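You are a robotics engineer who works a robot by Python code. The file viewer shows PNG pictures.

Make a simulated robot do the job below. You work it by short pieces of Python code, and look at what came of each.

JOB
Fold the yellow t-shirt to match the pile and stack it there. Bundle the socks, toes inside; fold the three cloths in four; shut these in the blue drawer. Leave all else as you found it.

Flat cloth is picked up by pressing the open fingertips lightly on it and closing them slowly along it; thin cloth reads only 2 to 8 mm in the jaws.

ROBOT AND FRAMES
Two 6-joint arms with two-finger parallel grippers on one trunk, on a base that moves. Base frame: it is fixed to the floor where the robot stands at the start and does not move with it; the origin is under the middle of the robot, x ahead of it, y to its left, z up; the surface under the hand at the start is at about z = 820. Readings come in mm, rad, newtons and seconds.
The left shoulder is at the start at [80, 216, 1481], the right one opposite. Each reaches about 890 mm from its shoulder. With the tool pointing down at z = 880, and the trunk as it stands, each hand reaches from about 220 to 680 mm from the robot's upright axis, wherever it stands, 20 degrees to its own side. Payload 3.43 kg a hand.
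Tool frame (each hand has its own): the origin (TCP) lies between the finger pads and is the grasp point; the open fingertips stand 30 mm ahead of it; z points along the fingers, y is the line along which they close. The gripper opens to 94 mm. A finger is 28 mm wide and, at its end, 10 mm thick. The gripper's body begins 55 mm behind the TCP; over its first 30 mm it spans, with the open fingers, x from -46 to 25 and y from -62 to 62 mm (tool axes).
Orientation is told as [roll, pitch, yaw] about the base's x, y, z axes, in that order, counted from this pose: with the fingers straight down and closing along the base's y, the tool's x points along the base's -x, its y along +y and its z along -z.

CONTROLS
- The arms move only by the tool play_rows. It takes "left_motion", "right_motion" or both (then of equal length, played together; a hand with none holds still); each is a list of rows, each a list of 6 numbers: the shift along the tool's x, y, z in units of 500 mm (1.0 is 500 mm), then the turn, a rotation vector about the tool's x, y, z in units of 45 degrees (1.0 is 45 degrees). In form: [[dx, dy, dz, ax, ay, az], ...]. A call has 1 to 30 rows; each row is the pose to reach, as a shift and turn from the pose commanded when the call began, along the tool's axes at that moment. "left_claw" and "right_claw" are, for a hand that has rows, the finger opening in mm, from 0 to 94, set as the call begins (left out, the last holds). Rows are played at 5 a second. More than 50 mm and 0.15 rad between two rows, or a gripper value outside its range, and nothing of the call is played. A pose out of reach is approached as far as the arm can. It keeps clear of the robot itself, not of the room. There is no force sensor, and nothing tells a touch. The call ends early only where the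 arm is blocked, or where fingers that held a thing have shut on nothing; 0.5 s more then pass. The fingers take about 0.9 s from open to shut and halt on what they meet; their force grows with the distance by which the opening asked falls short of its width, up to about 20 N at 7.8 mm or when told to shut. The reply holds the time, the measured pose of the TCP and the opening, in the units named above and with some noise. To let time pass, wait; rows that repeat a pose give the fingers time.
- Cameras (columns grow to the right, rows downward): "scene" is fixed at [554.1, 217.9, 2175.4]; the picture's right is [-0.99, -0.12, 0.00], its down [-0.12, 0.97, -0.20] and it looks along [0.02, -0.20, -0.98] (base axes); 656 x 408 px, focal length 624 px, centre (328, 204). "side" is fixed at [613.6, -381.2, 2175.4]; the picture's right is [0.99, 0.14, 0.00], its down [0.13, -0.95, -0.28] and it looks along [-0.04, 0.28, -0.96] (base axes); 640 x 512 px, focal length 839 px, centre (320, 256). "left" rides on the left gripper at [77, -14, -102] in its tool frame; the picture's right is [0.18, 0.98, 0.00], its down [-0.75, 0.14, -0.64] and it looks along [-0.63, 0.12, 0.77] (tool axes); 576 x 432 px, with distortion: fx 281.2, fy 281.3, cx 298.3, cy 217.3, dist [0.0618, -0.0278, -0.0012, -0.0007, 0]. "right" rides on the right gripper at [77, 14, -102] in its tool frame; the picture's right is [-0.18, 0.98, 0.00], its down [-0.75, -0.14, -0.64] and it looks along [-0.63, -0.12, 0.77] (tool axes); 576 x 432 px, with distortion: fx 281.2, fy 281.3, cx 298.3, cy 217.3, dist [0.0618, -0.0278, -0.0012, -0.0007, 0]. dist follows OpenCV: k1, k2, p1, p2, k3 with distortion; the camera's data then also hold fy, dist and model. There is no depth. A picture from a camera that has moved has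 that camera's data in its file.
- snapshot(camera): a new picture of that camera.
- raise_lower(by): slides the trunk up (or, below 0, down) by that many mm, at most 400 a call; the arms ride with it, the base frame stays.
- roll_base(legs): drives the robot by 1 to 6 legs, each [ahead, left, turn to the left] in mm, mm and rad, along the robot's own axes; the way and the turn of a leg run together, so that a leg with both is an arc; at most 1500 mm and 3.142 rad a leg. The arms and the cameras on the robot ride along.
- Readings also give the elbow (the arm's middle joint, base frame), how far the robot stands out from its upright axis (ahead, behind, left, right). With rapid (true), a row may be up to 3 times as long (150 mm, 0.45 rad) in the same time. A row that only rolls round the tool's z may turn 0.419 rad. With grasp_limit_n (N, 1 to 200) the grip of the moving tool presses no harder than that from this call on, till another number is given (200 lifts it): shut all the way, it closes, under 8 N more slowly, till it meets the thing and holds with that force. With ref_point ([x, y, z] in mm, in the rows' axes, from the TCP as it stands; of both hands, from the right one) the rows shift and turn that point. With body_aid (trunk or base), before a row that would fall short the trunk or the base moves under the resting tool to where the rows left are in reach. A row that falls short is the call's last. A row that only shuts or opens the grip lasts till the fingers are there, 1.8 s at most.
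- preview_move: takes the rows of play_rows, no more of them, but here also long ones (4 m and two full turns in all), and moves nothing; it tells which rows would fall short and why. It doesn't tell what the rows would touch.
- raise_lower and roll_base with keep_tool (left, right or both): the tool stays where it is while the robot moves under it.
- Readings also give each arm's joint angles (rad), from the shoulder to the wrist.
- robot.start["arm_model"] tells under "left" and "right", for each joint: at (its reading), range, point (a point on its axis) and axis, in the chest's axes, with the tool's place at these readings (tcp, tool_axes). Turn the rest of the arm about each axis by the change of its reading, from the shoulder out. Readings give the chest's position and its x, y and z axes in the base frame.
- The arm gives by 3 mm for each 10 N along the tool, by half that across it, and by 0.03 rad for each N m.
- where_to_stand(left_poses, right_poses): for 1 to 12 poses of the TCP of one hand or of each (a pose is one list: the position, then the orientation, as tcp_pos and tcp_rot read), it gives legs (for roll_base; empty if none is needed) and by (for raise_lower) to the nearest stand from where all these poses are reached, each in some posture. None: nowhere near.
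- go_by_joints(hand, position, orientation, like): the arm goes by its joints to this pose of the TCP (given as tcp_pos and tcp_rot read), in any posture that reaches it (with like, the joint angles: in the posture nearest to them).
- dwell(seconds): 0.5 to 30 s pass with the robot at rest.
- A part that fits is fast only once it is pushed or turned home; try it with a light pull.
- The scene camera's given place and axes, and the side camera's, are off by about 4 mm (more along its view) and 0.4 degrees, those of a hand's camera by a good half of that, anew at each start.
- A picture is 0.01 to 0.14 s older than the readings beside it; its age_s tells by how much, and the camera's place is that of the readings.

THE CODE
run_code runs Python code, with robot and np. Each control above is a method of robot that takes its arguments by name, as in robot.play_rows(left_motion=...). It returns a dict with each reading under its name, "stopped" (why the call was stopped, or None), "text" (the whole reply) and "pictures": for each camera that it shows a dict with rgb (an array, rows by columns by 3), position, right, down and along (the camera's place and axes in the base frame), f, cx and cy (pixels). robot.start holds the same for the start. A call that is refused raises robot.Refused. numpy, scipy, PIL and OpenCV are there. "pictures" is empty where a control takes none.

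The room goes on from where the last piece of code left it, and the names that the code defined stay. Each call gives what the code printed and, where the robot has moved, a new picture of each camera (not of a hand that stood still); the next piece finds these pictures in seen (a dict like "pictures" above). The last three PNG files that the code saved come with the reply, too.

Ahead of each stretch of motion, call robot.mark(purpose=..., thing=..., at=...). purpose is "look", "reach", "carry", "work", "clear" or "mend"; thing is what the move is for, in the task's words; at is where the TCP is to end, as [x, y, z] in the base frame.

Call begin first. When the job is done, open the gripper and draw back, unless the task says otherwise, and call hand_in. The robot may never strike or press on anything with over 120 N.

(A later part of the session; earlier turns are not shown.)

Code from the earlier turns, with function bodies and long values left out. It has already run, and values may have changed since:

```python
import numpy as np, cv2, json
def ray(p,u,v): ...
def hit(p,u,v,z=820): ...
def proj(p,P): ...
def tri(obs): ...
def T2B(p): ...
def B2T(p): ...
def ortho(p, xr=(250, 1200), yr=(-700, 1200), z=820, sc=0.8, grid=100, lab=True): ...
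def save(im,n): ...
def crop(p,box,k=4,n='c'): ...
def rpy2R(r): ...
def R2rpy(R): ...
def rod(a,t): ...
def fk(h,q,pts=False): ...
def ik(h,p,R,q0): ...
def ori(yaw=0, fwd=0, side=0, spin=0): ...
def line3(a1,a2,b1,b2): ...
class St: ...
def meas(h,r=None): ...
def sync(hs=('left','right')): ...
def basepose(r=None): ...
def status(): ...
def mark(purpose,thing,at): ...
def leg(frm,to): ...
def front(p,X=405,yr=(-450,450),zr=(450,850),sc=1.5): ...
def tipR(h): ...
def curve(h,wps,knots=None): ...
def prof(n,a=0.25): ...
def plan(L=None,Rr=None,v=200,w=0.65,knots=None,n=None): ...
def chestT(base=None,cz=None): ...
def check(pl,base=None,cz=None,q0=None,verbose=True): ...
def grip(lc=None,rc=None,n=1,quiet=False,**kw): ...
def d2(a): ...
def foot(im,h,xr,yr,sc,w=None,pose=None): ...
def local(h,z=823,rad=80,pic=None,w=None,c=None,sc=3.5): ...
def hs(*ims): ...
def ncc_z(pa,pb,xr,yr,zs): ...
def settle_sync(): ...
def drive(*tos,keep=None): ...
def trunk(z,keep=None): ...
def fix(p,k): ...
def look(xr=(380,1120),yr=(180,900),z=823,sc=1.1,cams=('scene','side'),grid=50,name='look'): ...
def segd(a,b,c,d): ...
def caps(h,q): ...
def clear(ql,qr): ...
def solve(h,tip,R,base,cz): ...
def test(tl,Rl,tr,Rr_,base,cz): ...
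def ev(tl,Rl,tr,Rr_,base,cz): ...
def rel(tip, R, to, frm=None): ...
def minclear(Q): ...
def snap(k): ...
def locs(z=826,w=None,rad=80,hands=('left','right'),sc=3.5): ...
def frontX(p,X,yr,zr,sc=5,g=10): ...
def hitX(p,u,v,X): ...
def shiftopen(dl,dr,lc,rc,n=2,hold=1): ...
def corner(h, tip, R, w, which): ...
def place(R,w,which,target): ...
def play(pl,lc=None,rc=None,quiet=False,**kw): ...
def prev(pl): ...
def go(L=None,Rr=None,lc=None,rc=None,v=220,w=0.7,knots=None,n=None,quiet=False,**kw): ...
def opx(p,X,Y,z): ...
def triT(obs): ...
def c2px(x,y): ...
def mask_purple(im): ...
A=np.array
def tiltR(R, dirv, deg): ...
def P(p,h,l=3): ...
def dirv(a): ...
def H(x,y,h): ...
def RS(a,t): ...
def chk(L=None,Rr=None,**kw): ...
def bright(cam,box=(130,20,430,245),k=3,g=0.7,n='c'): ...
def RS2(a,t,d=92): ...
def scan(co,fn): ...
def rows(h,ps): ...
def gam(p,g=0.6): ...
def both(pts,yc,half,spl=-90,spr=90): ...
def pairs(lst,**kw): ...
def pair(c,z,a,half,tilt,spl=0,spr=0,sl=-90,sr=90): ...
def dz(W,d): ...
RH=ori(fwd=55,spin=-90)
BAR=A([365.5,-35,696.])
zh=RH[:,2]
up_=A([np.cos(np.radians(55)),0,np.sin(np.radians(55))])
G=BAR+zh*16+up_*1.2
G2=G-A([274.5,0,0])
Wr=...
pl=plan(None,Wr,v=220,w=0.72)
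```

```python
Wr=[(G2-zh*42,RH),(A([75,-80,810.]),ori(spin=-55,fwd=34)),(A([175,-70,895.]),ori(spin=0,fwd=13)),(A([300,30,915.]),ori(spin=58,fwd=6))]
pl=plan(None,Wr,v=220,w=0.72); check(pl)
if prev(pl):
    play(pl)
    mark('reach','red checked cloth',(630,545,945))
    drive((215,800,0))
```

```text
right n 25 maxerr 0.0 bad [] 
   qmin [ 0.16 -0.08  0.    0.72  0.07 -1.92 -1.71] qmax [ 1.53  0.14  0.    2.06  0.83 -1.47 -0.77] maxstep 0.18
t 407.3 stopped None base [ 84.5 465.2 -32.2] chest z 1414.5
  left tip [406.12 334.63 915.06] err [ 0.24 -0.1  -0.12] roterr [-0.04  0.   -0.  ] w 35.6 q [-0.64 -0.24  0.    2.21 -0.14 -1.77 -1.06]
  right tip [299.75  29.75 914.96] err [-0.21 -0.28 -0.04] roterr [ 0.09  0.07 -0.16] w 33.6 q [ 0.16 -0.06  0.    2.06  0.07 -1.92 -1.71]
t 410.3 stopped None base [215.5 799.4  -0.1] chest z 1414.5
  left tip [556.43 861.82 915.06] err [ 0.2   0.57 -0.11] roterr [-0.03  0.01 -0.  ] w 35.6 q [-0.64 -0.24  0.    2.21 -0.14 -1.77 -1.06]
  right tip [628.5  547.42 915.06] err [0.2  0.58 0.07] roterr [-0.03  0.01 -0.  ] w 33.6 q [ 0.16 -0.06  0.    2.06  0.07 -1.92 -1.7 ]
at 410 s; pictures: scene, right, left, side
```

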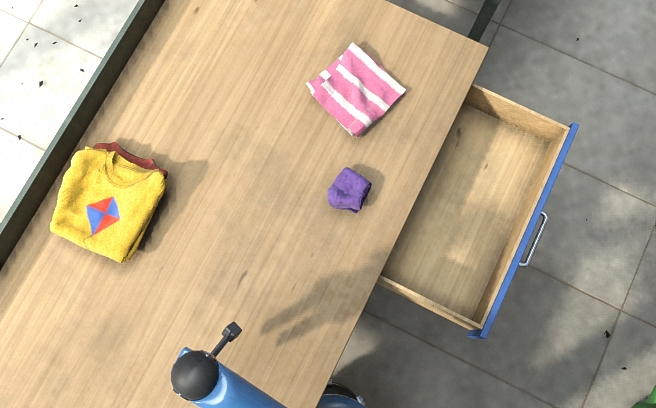

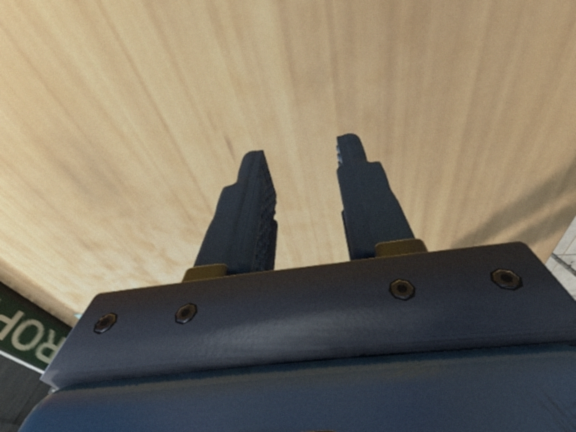

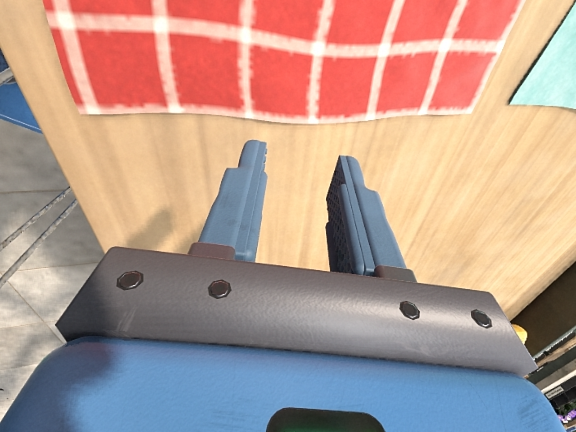

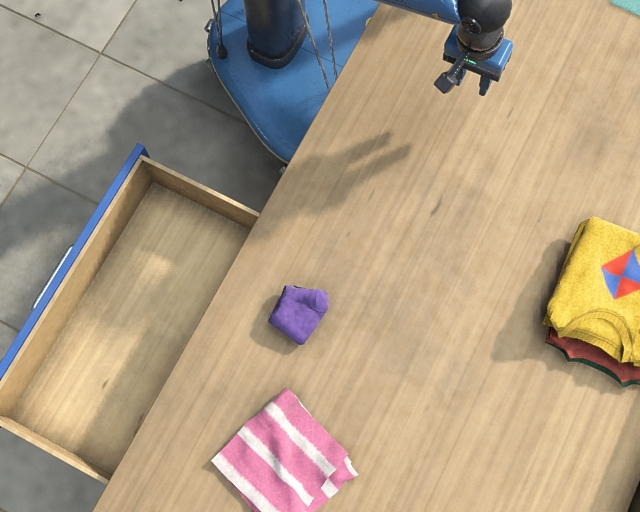

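```python
lred=snap('left')
RLv=ori(spin=-90); RRv=ori(spin=90)
Wl=[(A([580,1020,905.]),ori(spin=-92,fwd=7)),(A([588,1150,880.]),RLv)]
Wr=[(A([605,730,905.]),ori(spin=90,fwd=3)),(A([586,877,880.]),RRv)]
if chk(Wl,Wr,v=220):
    mark('reach','red checked cloth (middle line)',(588,1150,910))
    go(Wl,Wr,lc=48,rc=48,v=220)
    locs(z=822,rad=190,sc=1.7)
    save(np.array(ortho(lred,(400,820),(820,1000),z=822,sc=2,grid=20)),'b')
```

```text
left n 10 maxerr 0.0 bad [] 
   qmin [-0.59 -0.28  0.    1.97 -0.13 -1.89 -2.  ] qmax [ 0.43 -0.08  0.    2.24  0.02 -1.78 -1.11] maxstep 0.15
right n 10 maxerr 0.0 bad [] 
   qmin [-0.79 -0.09  0.    1.68 -0.02 -1.92 -1.65] qmax [ 0.11  0.17  0.    2.09  0.06 -1.85 -0.78] maxstep 0.14
True (9, (np.float64(154.33306124255407), 'fore', 'wrist'))
t 412.8 stopped None base [215.3 799.3  -0.1] chest z 1414.5
  left tip [ 588.41 1149.96  879.9 ] err [ 0.41 -0.1  -0.1 ] roterr [ 0.11 -0.   -0.08] w 47.6 q [ 0.43 -0.07  0.    1.96 -0.   -1.89 -2.  ]
  right tip [586.23 876.97 879.6 ] err [ 0.17  0.03 -0.4 ] roterr [-0.11 -0.11 -0.23] w 47.6 q [-0.79  0.17  0.    1.67 -0.   -1.85 -0.78]
at 413 s; pictures: scene, right, left, side, loc.png, b.png
```

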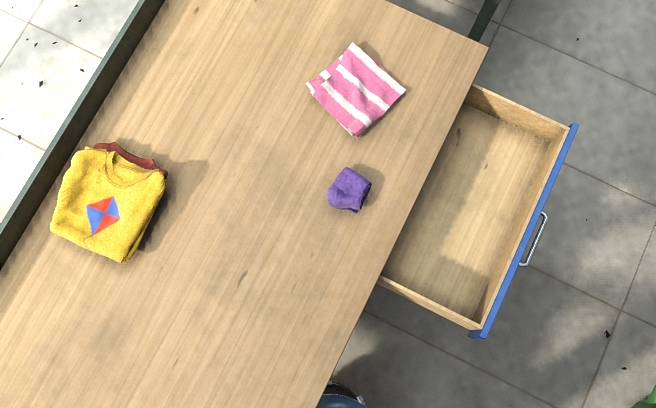

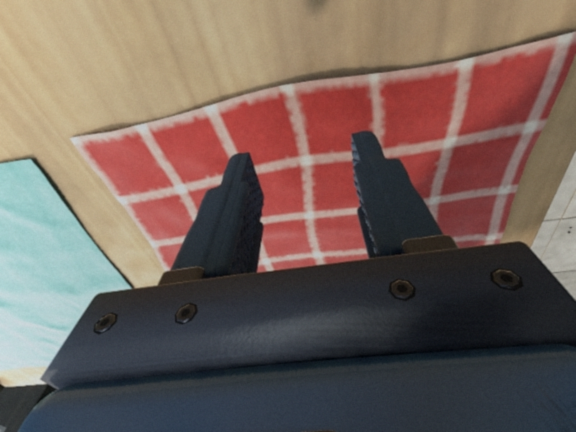

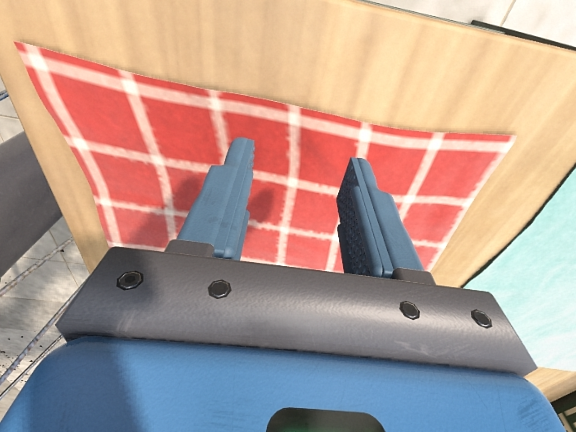

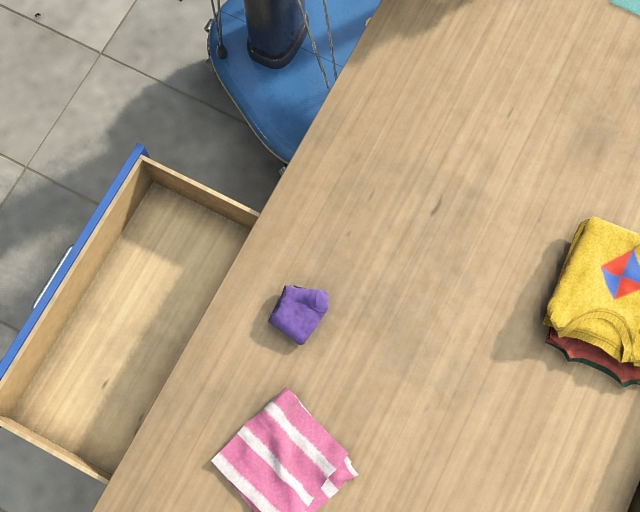

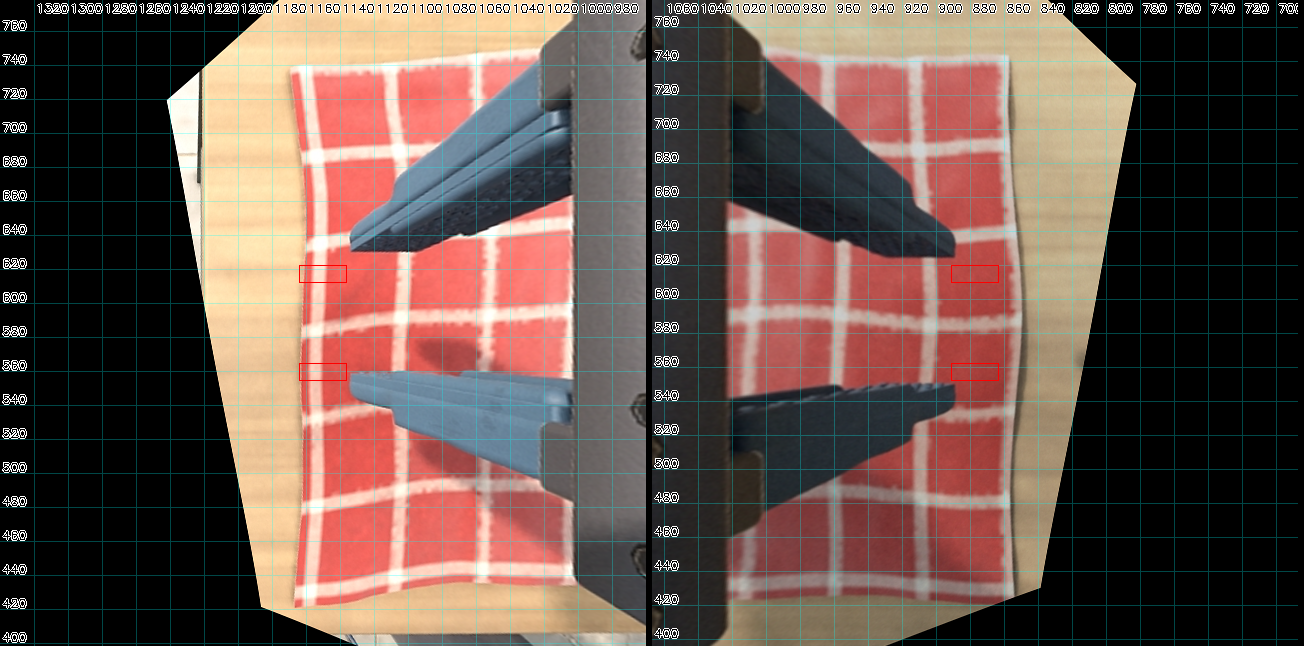

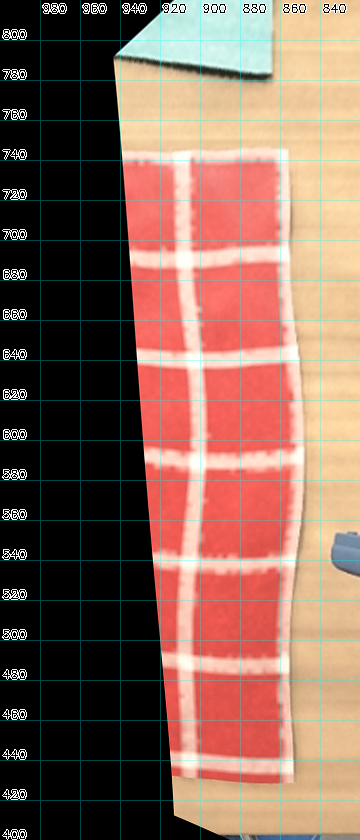

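```python
ML=A([585,1142,820.1]); MR=A([587,871,820.1])
go([(ML+A([0,0,20]),RLv),(ML,RLv)],[(MR+A([0,0,20]),RRv),(MR,RRv)],v=90)
grip(0,0,grasp_limit_n=7.6)
```

```text
t 414.2 stopped None base [215.4 799.2  -0.1] chest z 1414.7
  left tip [ 585.02 1141.62  821.8 ] err [-0.1  -0.53  1.7 ] roterr [ 0.29 -0.23 -0.08] w 47.6 q [ 0.41 -0.11  0.    1.81 -0.   -1.7  -1.98]
  right tip [587.31 870.62 821.4 ] err [ 0.25 -0.38  1.3 ] roterr [-0.   -0.11 -0.11] w 47.6 q [-0.77  0.15  0.    1.52 -0.   -1.67 -0.8 ]
t 417.3 stopped None base [215.4 799.2  -0.1] chest z 1414.6
  left tip [ 584.91 1141.37  821.8 ] err [-0.03 -0.72  1.7 ] roterr [ 0.17  0.11 -0.08] w 2.4 q [ 0.41 -0.1   0.    1.81 -0.   -1.71 -1.98]
  right tip [586.55 870.86 821.4 ] err [-0.45 -0.2   1.3 ] roterr [ 0.11 -0.   -0.11] w 2.4 q [-0.77  0.15  0.    1.52  0.   -1.67 -0.8 ]
at 417 s; pictures: scene, right, left, side
```

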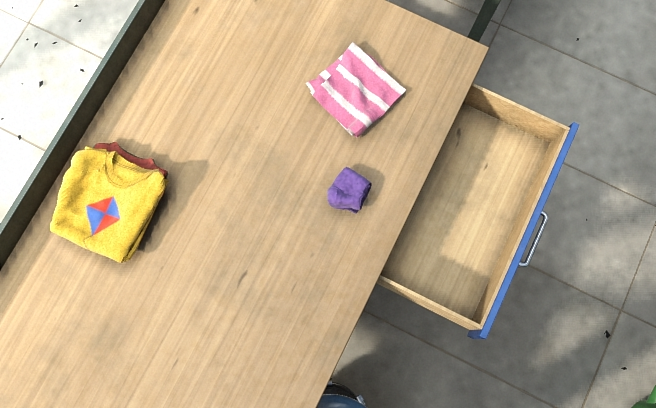

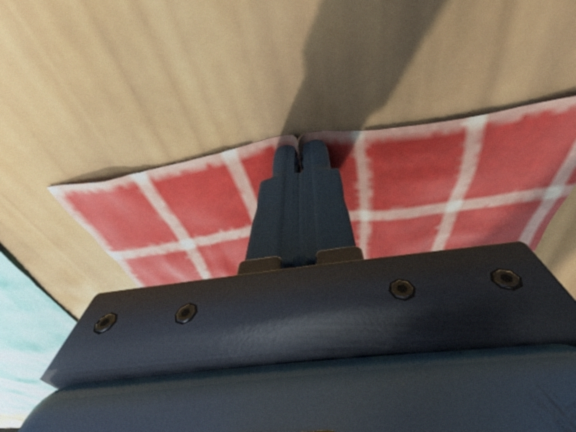

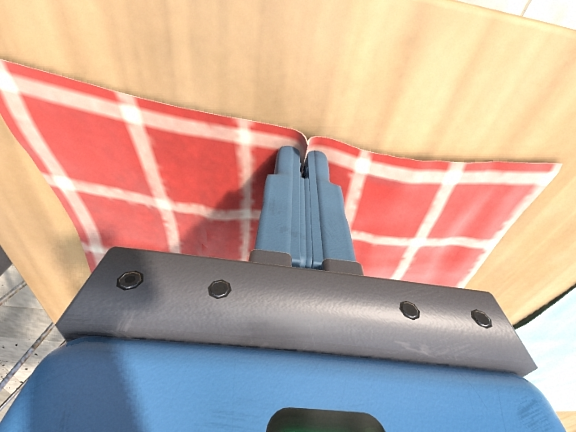

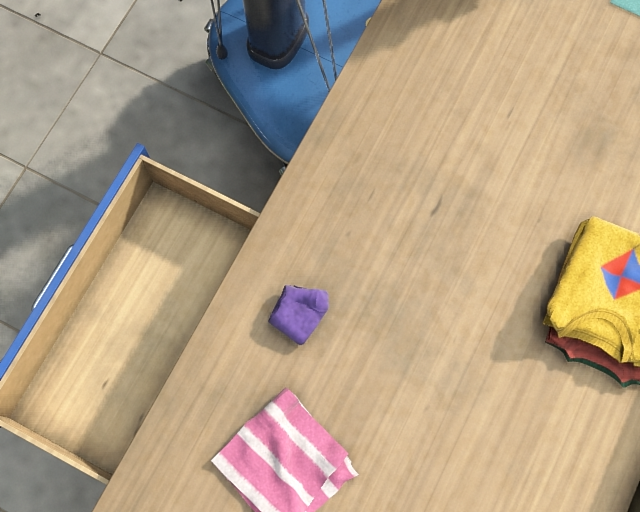

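```python
status()
```

```text
t 417.3 stopped None base [215.4 799.2  -0.1] chest z 1414.6
  left tip [ 584.91 1141.37  821.8 ] err [-0.03 -0.72  1.7 ] roterr [ 0.17  0.11 -0.08] w 2.4 q [ 0.41 -0.1   0.    1.81 -0.   -1.71 -1.98]
  right tip [586.55 870.86 821.4 ] err [-0.45 -0.2   1.3 ] roterr [ 0.11 -0.   -0.11] w 2.4 q [-0.77  0.15  0.    1.52  0.   -1.67 -0.8 ]
at 417 s; pictures: none, as the robot has not moved
```

```python
save(hs(snap('left')['rgb'],snap('right')['rgb']),'h')
c0=(586,1006.5)
up=[(c0,860,0,134,2,0,0),((600,1000),935,2,133,8,3,3),((640,960),992,8,132,15,6,6),((750,860),1000,28,132,20,9,9),((835,795),1000,42,132,22,11,11)]
L,Rr=pairs(up)
print(chk(L,Rr,v=200))
pl=plan(L,Rr,v=200); print(len(pl['left'])); print(prev(pl))
```

```text
left n 17 maxerr 0.8 bad [] 
   qmin [-0.39 -0.12  0.    1.84 -0.26 -2.01 -1.99] qmax [ 0.45  0.18  0.    2.33  0.16 -1.72 -0.59] maxstep 0.16
right n 17 maxerr 0.0 bad [] 
   qmin [-0.8   0.13  0.    1.04 -0.06 -1.93 -2.25] qmax [-0.04  0.76  0.    2.03  0.39 -1.62 -0.78] maxstep 0.16
True (1, (np.float64(152.18642781572913), 'fore', 'wrist'))
True
17
True
at 417 s; pictures: scene, side, h.png
```

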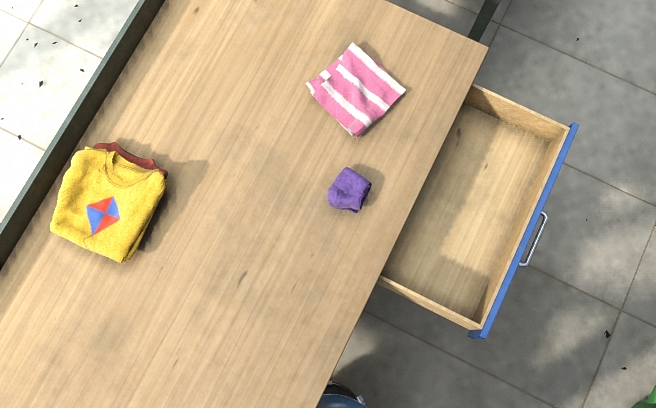

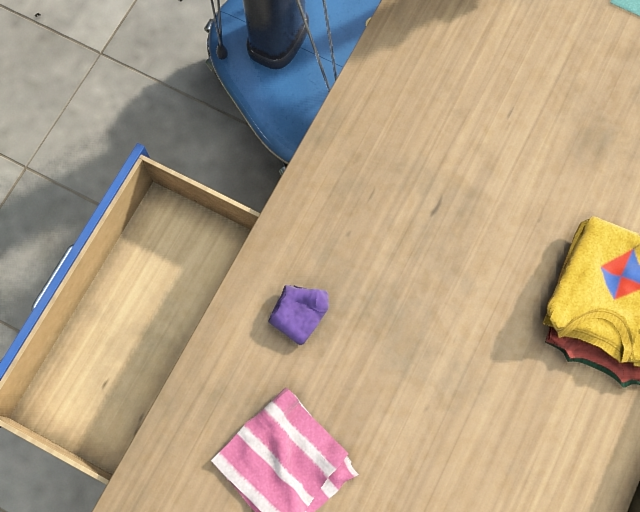

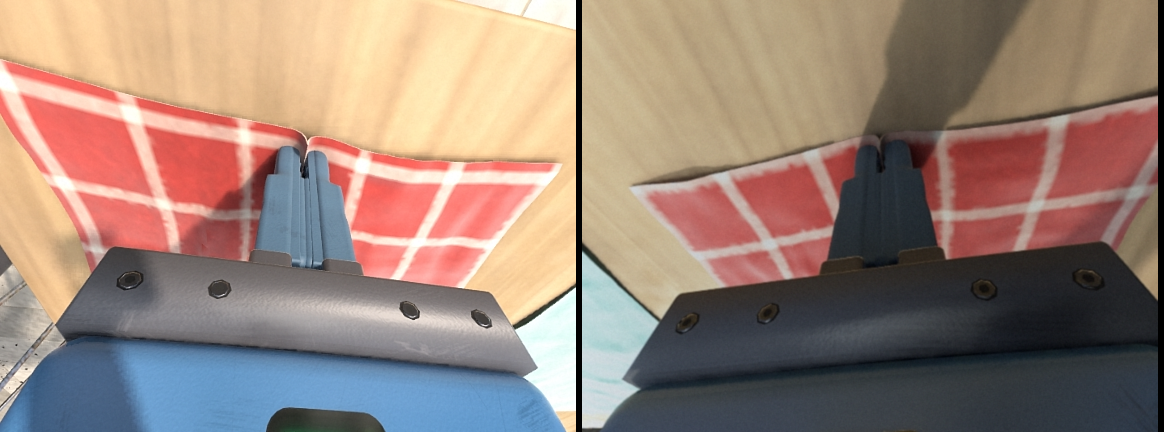

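```python
up=[(c0,860,0,135.5,2,0,0),((600,1000),935,2,135.5,8,3,3),((640,960),992,8,135.5,15,6,6),((745,860),1002,28,135.5,20,9,9),((830,790),1002,42,135.5,22,11,9)]
L,Rr=pairs(up)
mark('work','red checked cloth',Rr[-1][0])
go(L,Rr,lc=0,rc=0,v=170,grasp_limit_n=200)
save(hs(snap('left')['rgb'],snap('right')['rgb']),'h')
```

```text
t 422.4 stopped None base [215.4 799.2  -0.1] chest z 1414.5
  left tip [ 738.95  890.63 1001.59] err [-0.36 -0.13 -0.4 ] roterr [0.1  0.04 0.08] w 2.4 q [-0.4   0.18  0.    2.   -0.27 -1.83 -0.58]
  right tip [ 920.74  688.73 1001.96] err [-0.03 -0.6  -0.07] roterr [ 0.09 -0.13 -0.21] w 2.4 q [-0.03  0.73  0.    1.1   0.37 -1.63 -2.24]
at 423 s; pictures: scene, right, left, side, h.png
```

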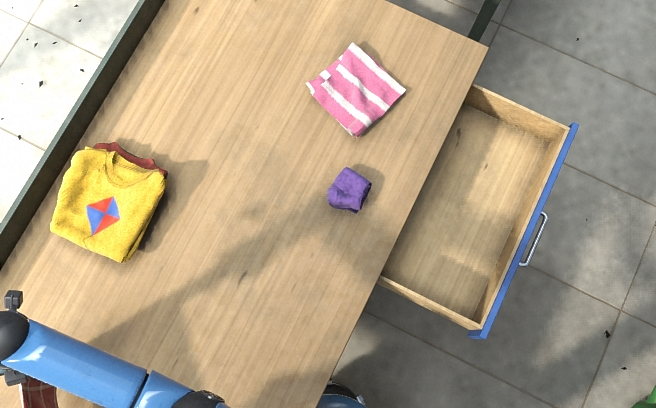

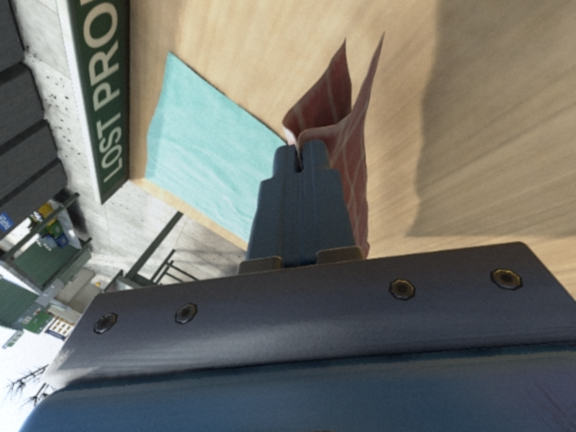

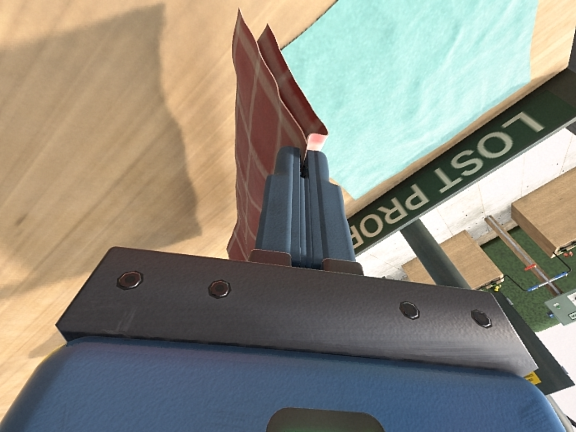

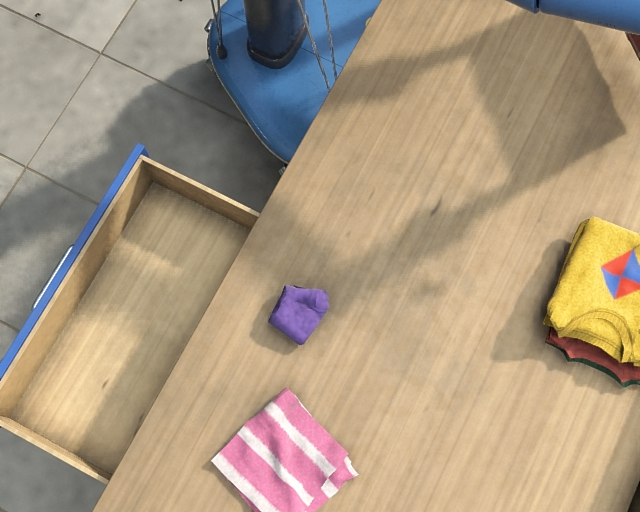

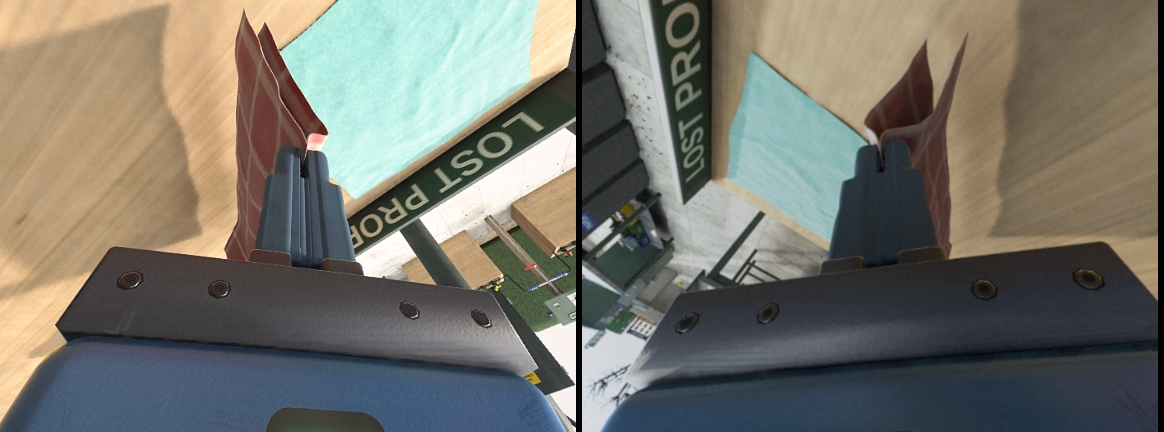

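```python
dn=[((813,775),975,42,135.5,23,10,8),((740,709),887,42,135.5,25,7,6),((697,670),833,42,135.5,27,6,6)]
L,Rr=pairs(dn)
print(chk(L,Rr,v=130))
mark('work','red checked cloth',Rr[-1][0])
go(L,Rr,v=130)
save(hs(snap('left')['rgb'],snap('right')['rgb']),'h')
locs(z=824,rad=190,sc=1.6)
```

```text
left n 12 maxerr 0.0 bad [] 
   qmin [-0.94  0.02  0.    1.62 -0.48 -1.81 -0.57] qmax [-0.42  0.16  0.    2.   -0.27 -1.58  0.06] maxstep 0.07
right n 12 maxerr 0.0 bad [] 
   qmin [-0.03  0.25  0.    1.12  0.37 -1.63 -2.6 ] qmax [ 0.23  0.71  0.    1.36  0.45 -1.42 -2.25] maxstep 0.06
True (11, (np.float64(79.74498628414756), 'wrist', 'up'))
True
t 425.7 stopped None base [215.4 799.2  -0.1] chest z 1414.5
  left tip [606.33 770.93 833.19] err [0.03 0.28 0.22] roterr [-0.21  0.01  0.23] w 2.4 q [-0.94  0.03  0.    1.62 -0.48 -1.58  0.06]
  right tip [787.92 568.79 833.  ] err [ 0.17 -0.42  0.02] roterr [-0.19 -0.15 -0.04] w 2.4 q [ 0.24  0.25  0.    1.34  0.45 -1.42 -2.6 ]
at 426 s; pictures: scene, right, left, side, h.png, loc.png
```

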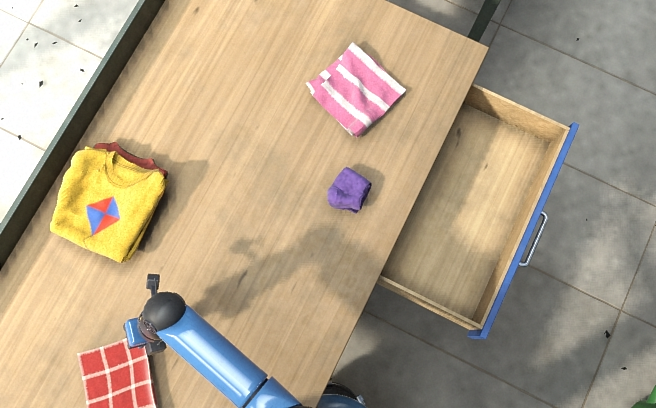

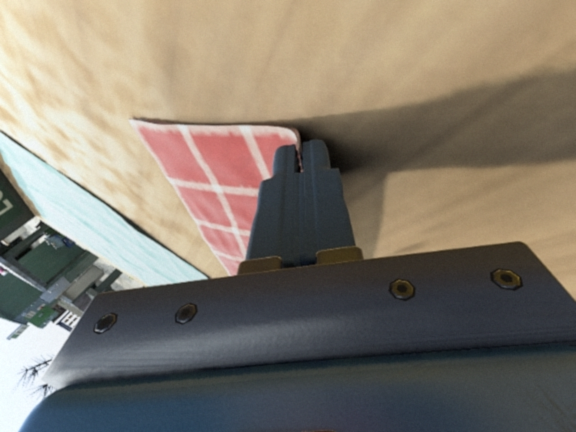

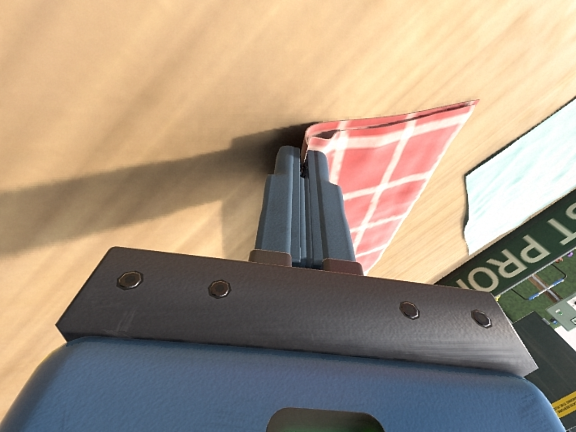

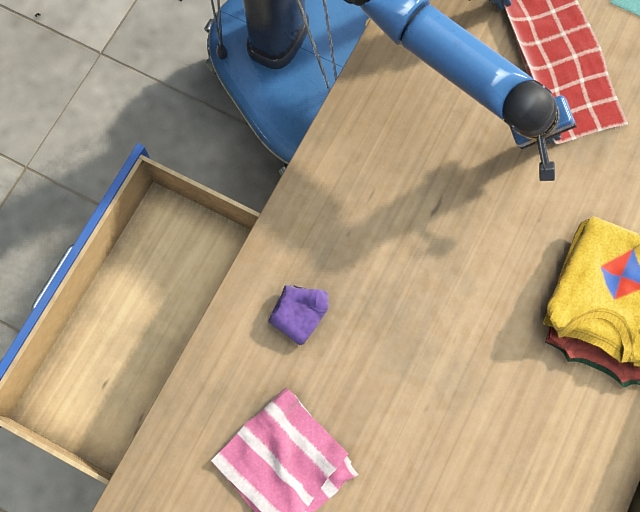

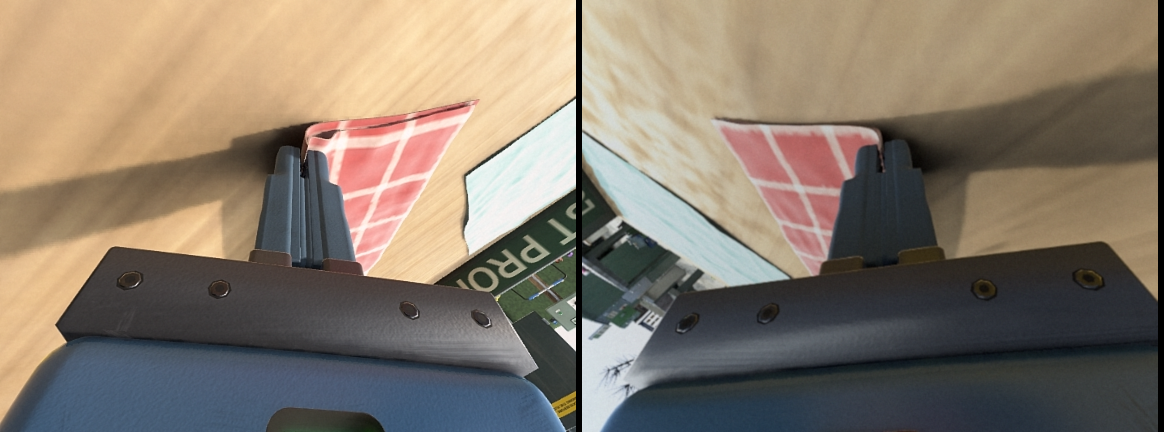

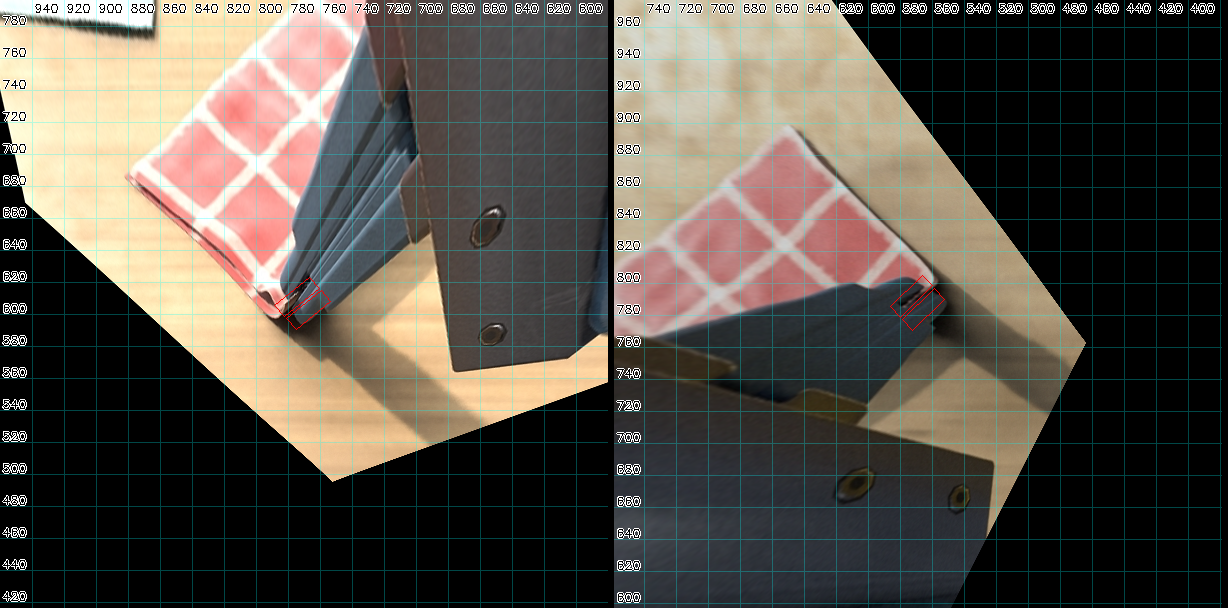

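```python
mark('clear','red checked cloth',tipR('right')[0]+A([0,0,30]))
pl_,Rl_=tipR('left'); pr_,Rr_=tipR('right')
Hl,Hr=pair((747,717),868,-47,66,0,0,8)
L=[(pl_-32*Rl_[:,2],Rl_),(A([690,815,892.]),ori(spin=-90,fwd=8)),Hl]
Rr=[(pr_-32*Rr_[:,2],Rr_),(A([745,605,892.]),ori(spin=88,fwd=8)),Hr]
print(chk(L,Rr,v=200))
```

```text
left n 17 maxerr 0.0 bad [] 
   qmin [-0.98  0.01  0.    0.93 -0.48 -1.75 -1.92] qmax [-0.45  0.63  0.    1.83  0.   -1.56  0.06] maxstep 0.20
right n 17 maxerr 0.0 bad [] 
   qmin [-0.17  0.09  0.    1.38  0.   -1.75 -2.59] qmax [ 0.26  0.24  0.    1.74  0.45 -1.45 -0.56] maxstep 0.16
True (16, (np.float64(54.01519109682958), 'body', 'body'))
True
at 426 s; pictures: none, as the robot has not moved
```

```python
grip(24,24,quiet=True)
mark('reach','red checked cloth',Hr[0])
go(L,Rr,v=200)
look(xr=(520,960),yr=(500,920),z=823,sc=1.5,cams=('side','scene'))
locs(z=823,rad=200,sc=1.6)
save(hs(snap('left')['rgb'],snap('right')['rgb']),'h')
```

```text
t 430.1 stopped None base [215.4 799.2  -0.1] chest z 1414.5
  left tip [794.9  762.05 868.3 ] err [-0.37  0.04  0.3 ] roterr [-0.   -0.   -0.17] w 24.0 q [-0.47  0.64  0.    0.92  0.   -1.56 -1.93]
  right tip [698.82 671.38 868.18] err [ 0.13 -0.49  0.19] roterr [-0.22  0.07  0.  ] w 24.4 q [-0.17  0.09  0.    1.73  0.07 -1.71 -0.56]
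at 430 s; pictures: scene, right, left, side, look.png, loc.png, h.png
```

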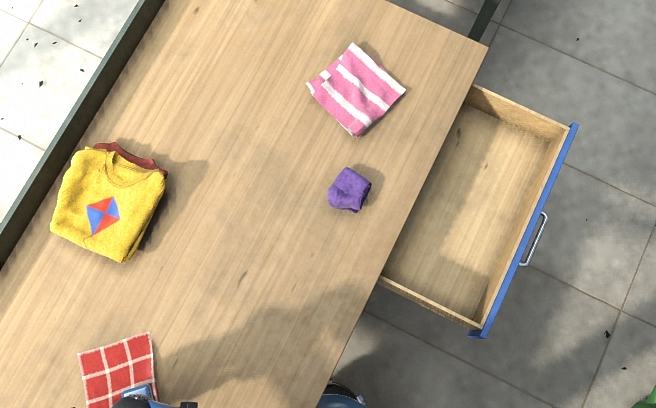

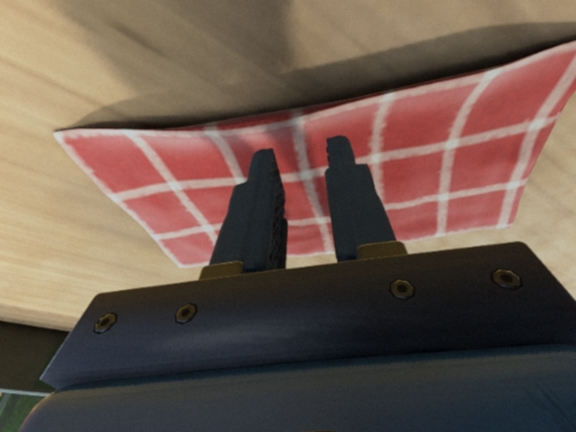

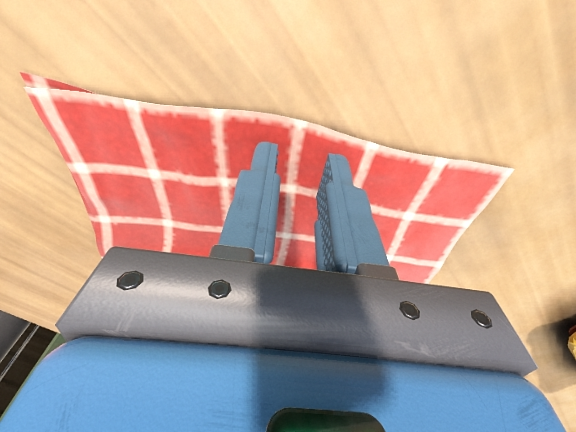

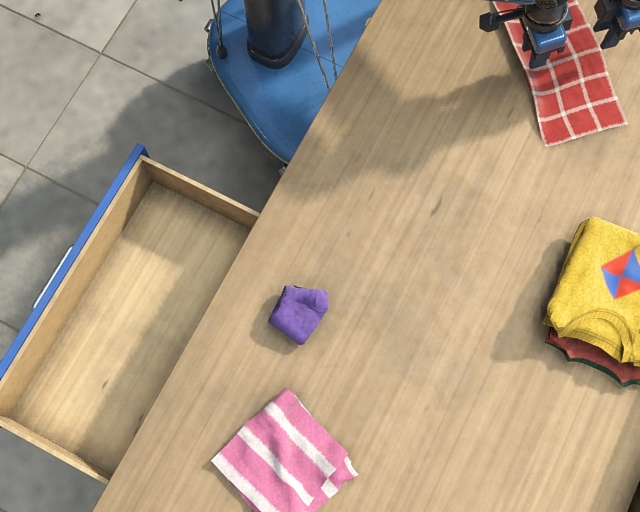

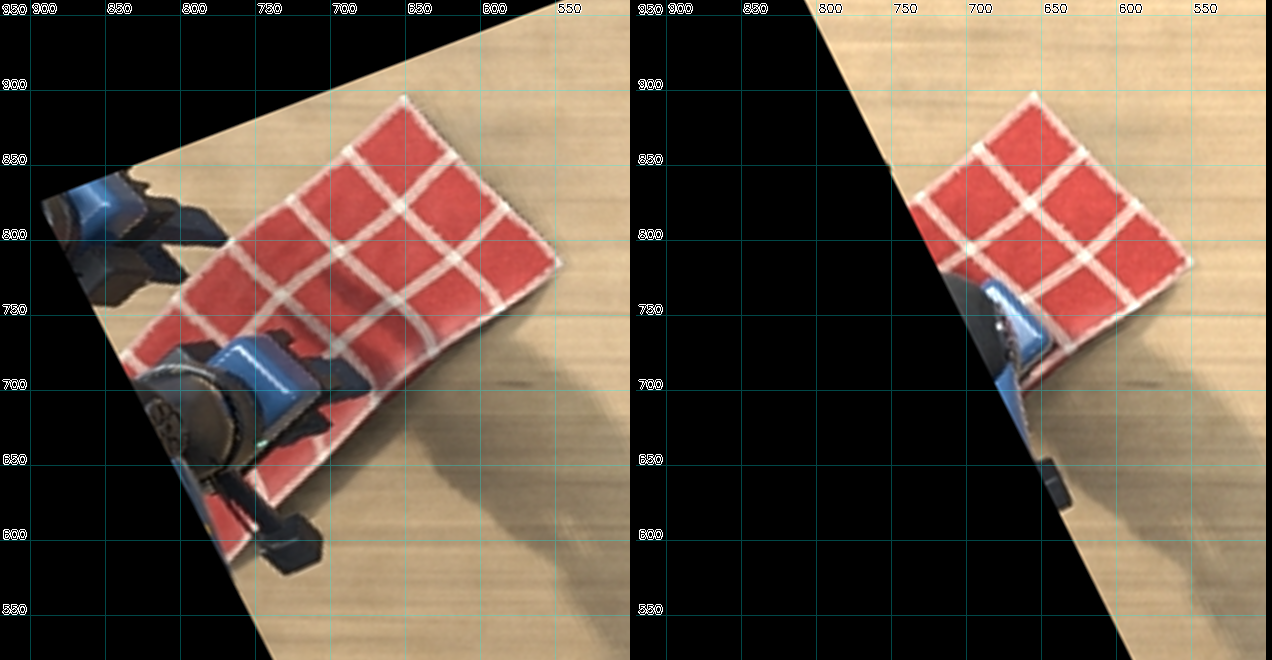

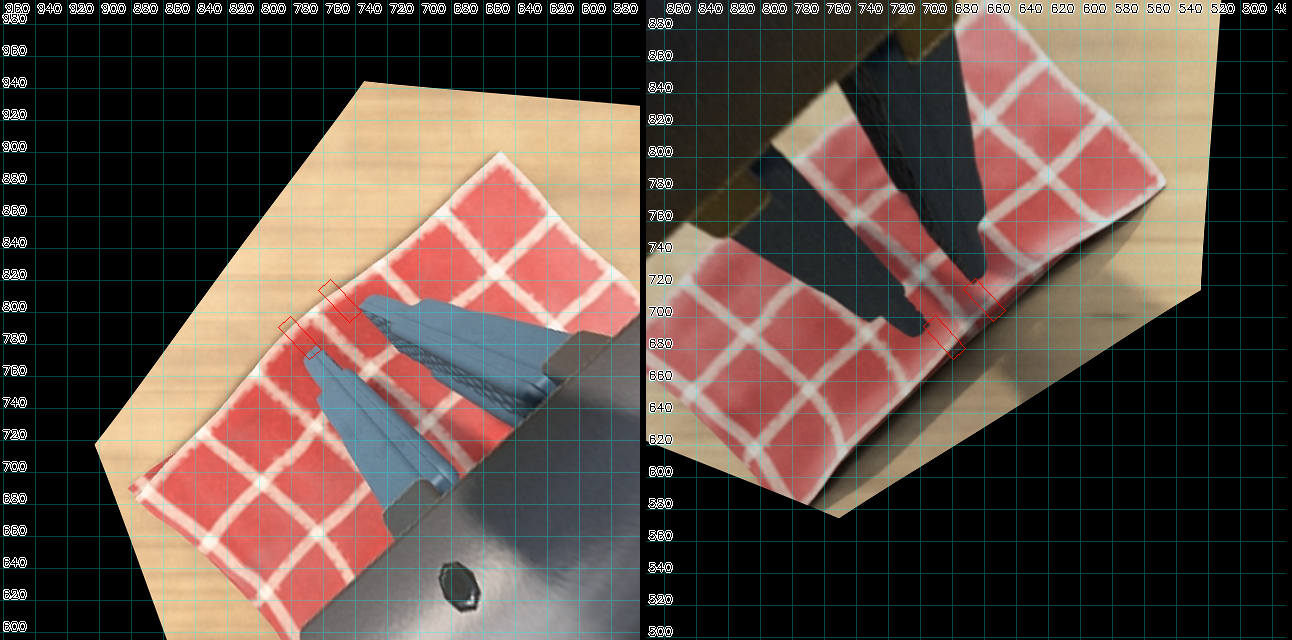

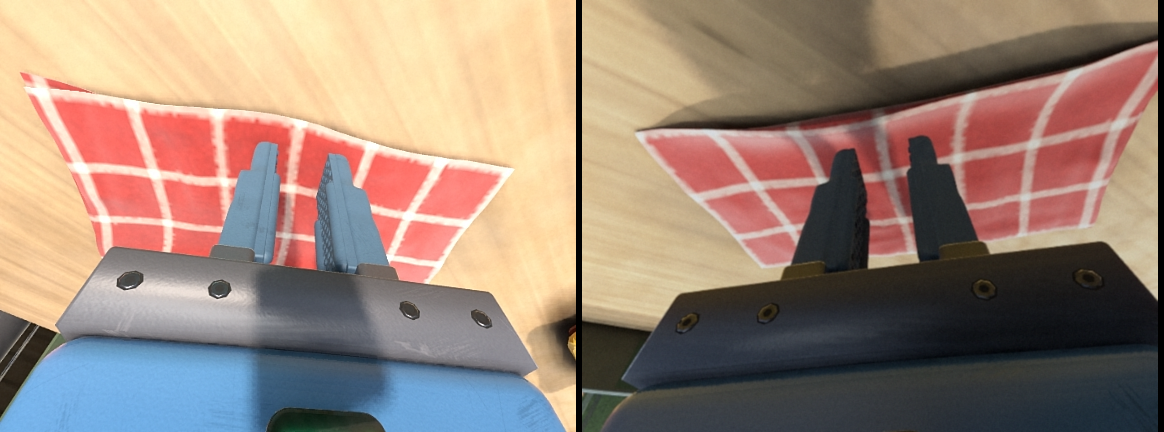

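```python
pR=snap('right'); pL=snap('left'); pS=fix(snap('side'),'side')
crop(pR,(220,70,400,230),5,'c1'); crop(pL,(220,90,400,250),5,'c2'); crop(pS,(490,10,610,130),7,'c3')
```

```text
at 430 s; pictures: c1.png, c2.png, c3.png
```

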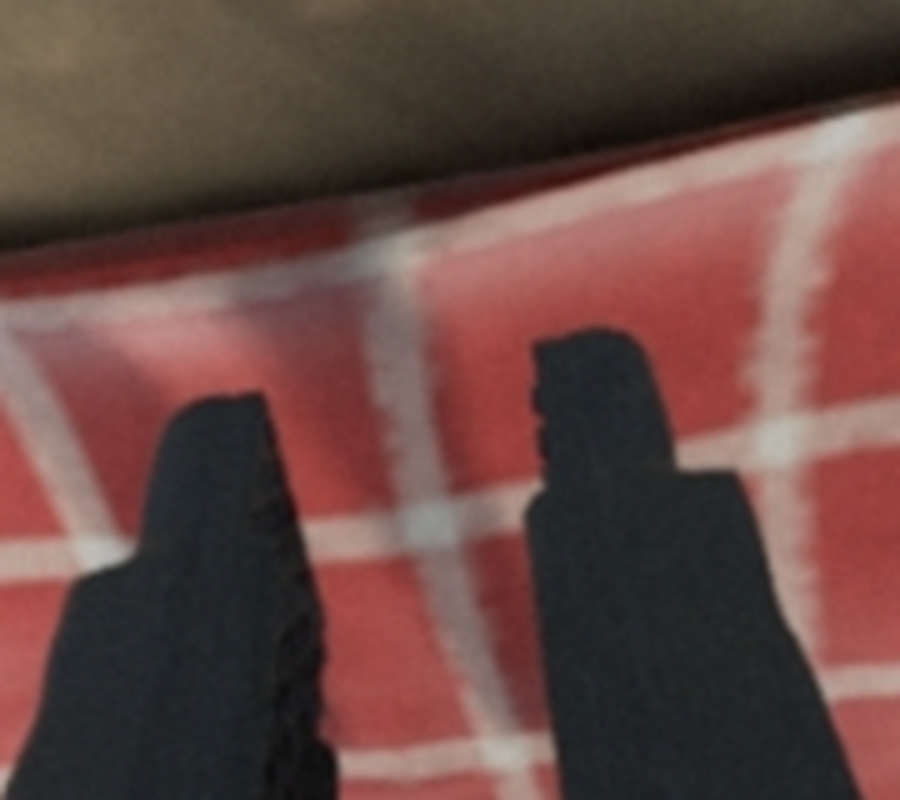

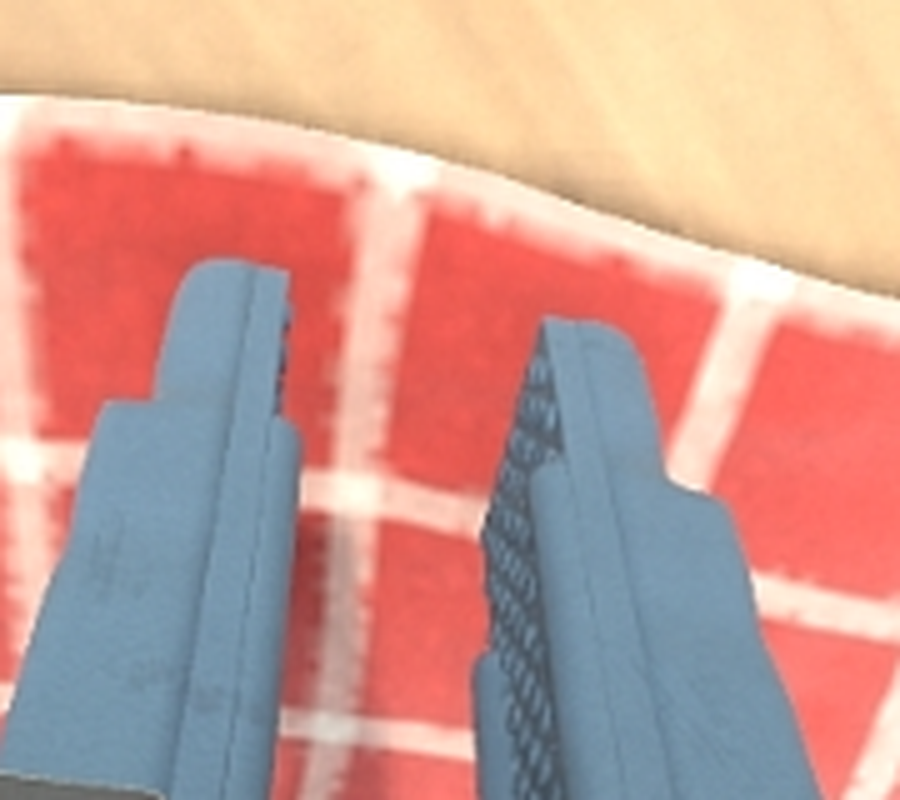

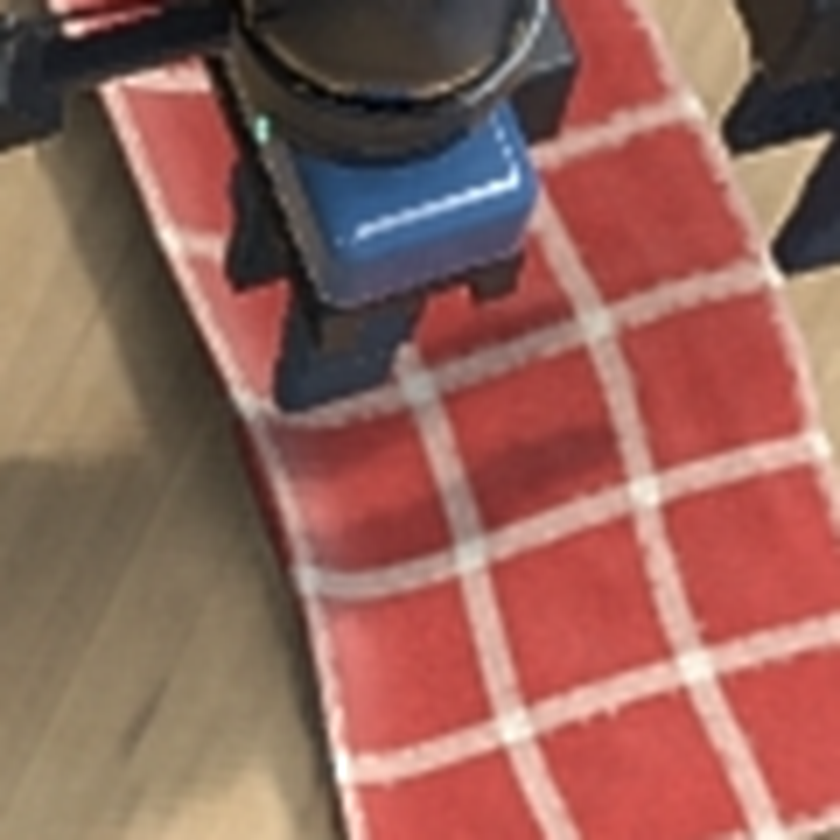

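```python
print('fold mid',triT([(pR,220+390/5,70+255/5),(pS,490+252/7,10+412/7)]))
print('x1',triT([(pR,220+432/5,70+522/5),(pS,490+418/7,10+388/7),(pL,220+335/5,90+728/5)]))
print('x2',triT([(pR,220+503/5,70+750/5),(pS,490+597/7,10+325/7),(pL,220+360/5,90+495/5)]))
print('open mid',triT([(pS,490+765/7,10+272/7),(pL,220+403/5,90+172/5)]))
print('fold +1',triT([(pR,220+838/5,70+138/5),(pS,490+308/7,10+580/7)]))
print('corner R fold',triT([(pR,576,42),(pS,545,145)]))
for nm,p,u,v in (('Lfold',pR,55,131),('Lopen',pL,27,87),('Lopen b',pL,21,72),('Ropen',pL,513,169)):
    print(nm,B2T(hit(p,u,v,823)))
```

```text
fold mid (array([696.84, 671.93, 814.75]), array([2.5, 2.5]))
x1 (array([730.18, 694.99, 821.42]), array([5.6, 3.4, 2.8]))
x2 (array([764.12, 732.06, 823.59]), array([6.1, 3.9, 2.6]))
open mid (array([798.5 , 764.45, 819.01]), array([0.5, 0.5]))
fold +1 (array([739.85, 919.18, 378.41]), array([27.9, 27.9]))
corner R fold (array([ 735.29,  201.08, 1455.9 ]), array([14.8, 14.8]))
Lfold [781.73 547.33 823.  ]
Lopen [684.68 876.36 823.  ]
Lopen b [690.57 881.92 823.  ]
Ropen [900.23 649.6  823.  ]
at 430 s; pictures: none, as the robot has not moved
```

```python
print('x1',triT([(pR,220+432/5,70+522/5),(pL,220+335/5,90+728/5)]))
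print('x2',triT([(pR,220+503/5,70+750/5),(pL,220+360/5,90+495/5)]))
for z in (822,830,840,850):
    print(z,B2T(hit(pR,220+390/5,70+255/5,z)),B2T(hit(pR,220+378/5,70+195/5,z)),B2T(hit(pL,220+403/5,90+157/5,z)))
```

```text
x1 (array([730.06, 696.85, 823.62]), array([3.9, 3.9]))
x2 (array([763.96, 734.12, 826.07]), array([4., 4.]))
822 [695.25 671.84 822.  ] [689.41 666.39 822.  ] [800.82 766.87 822.  ]
830 [691.62 669.31 830.  ] [686.06 664.12 830.  ] [802.63 769.4  830.  ]
840 [687.09 666.15 840.  ] [681.88 661.28 840.  ] [804.88 772.56 840.  ]
850 [682.55 662.99 850.  ] [677.69 658.45 850.  ] [807.14 775.73 850.  ]
at 430 s; pictures: none, as the robot has not moved
```

```python
Rr2=tiltR(ori(spin=-46+90),dirv(44),-8)
PR=A([700,673,822.7])
mark('reach','red checked cloth',PR)
go(None,[(PR+A([0,0,14]),Rr2),(PR,Rr2)],rc=50,v=70)
bright('right',box=(180,70,420,250),k=4,g=0.8,n='c')
```

```text
t 431.4 stopped None base [215.4 799.2  -0.1] chest z 1414.6
  left tip [794.36 762.39 868.4 ] err [-0.91  0.38  0.4 ] roterr [-0.   -0.   -0.12] w 24.0 q [-0.47  0.63  0.    0.93  0.   -1.56 -1.93]
  right tip [699.87 672.55 823.58] err [-0.1  -0.33  0.89] roterr [-0.23  0.07 -0.14] w 50.4 q [-0.17  0.09  0.    1.59  0.07 -1.57 -0.59]
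at 432 s; pictures: scene, right, side, c.png
```

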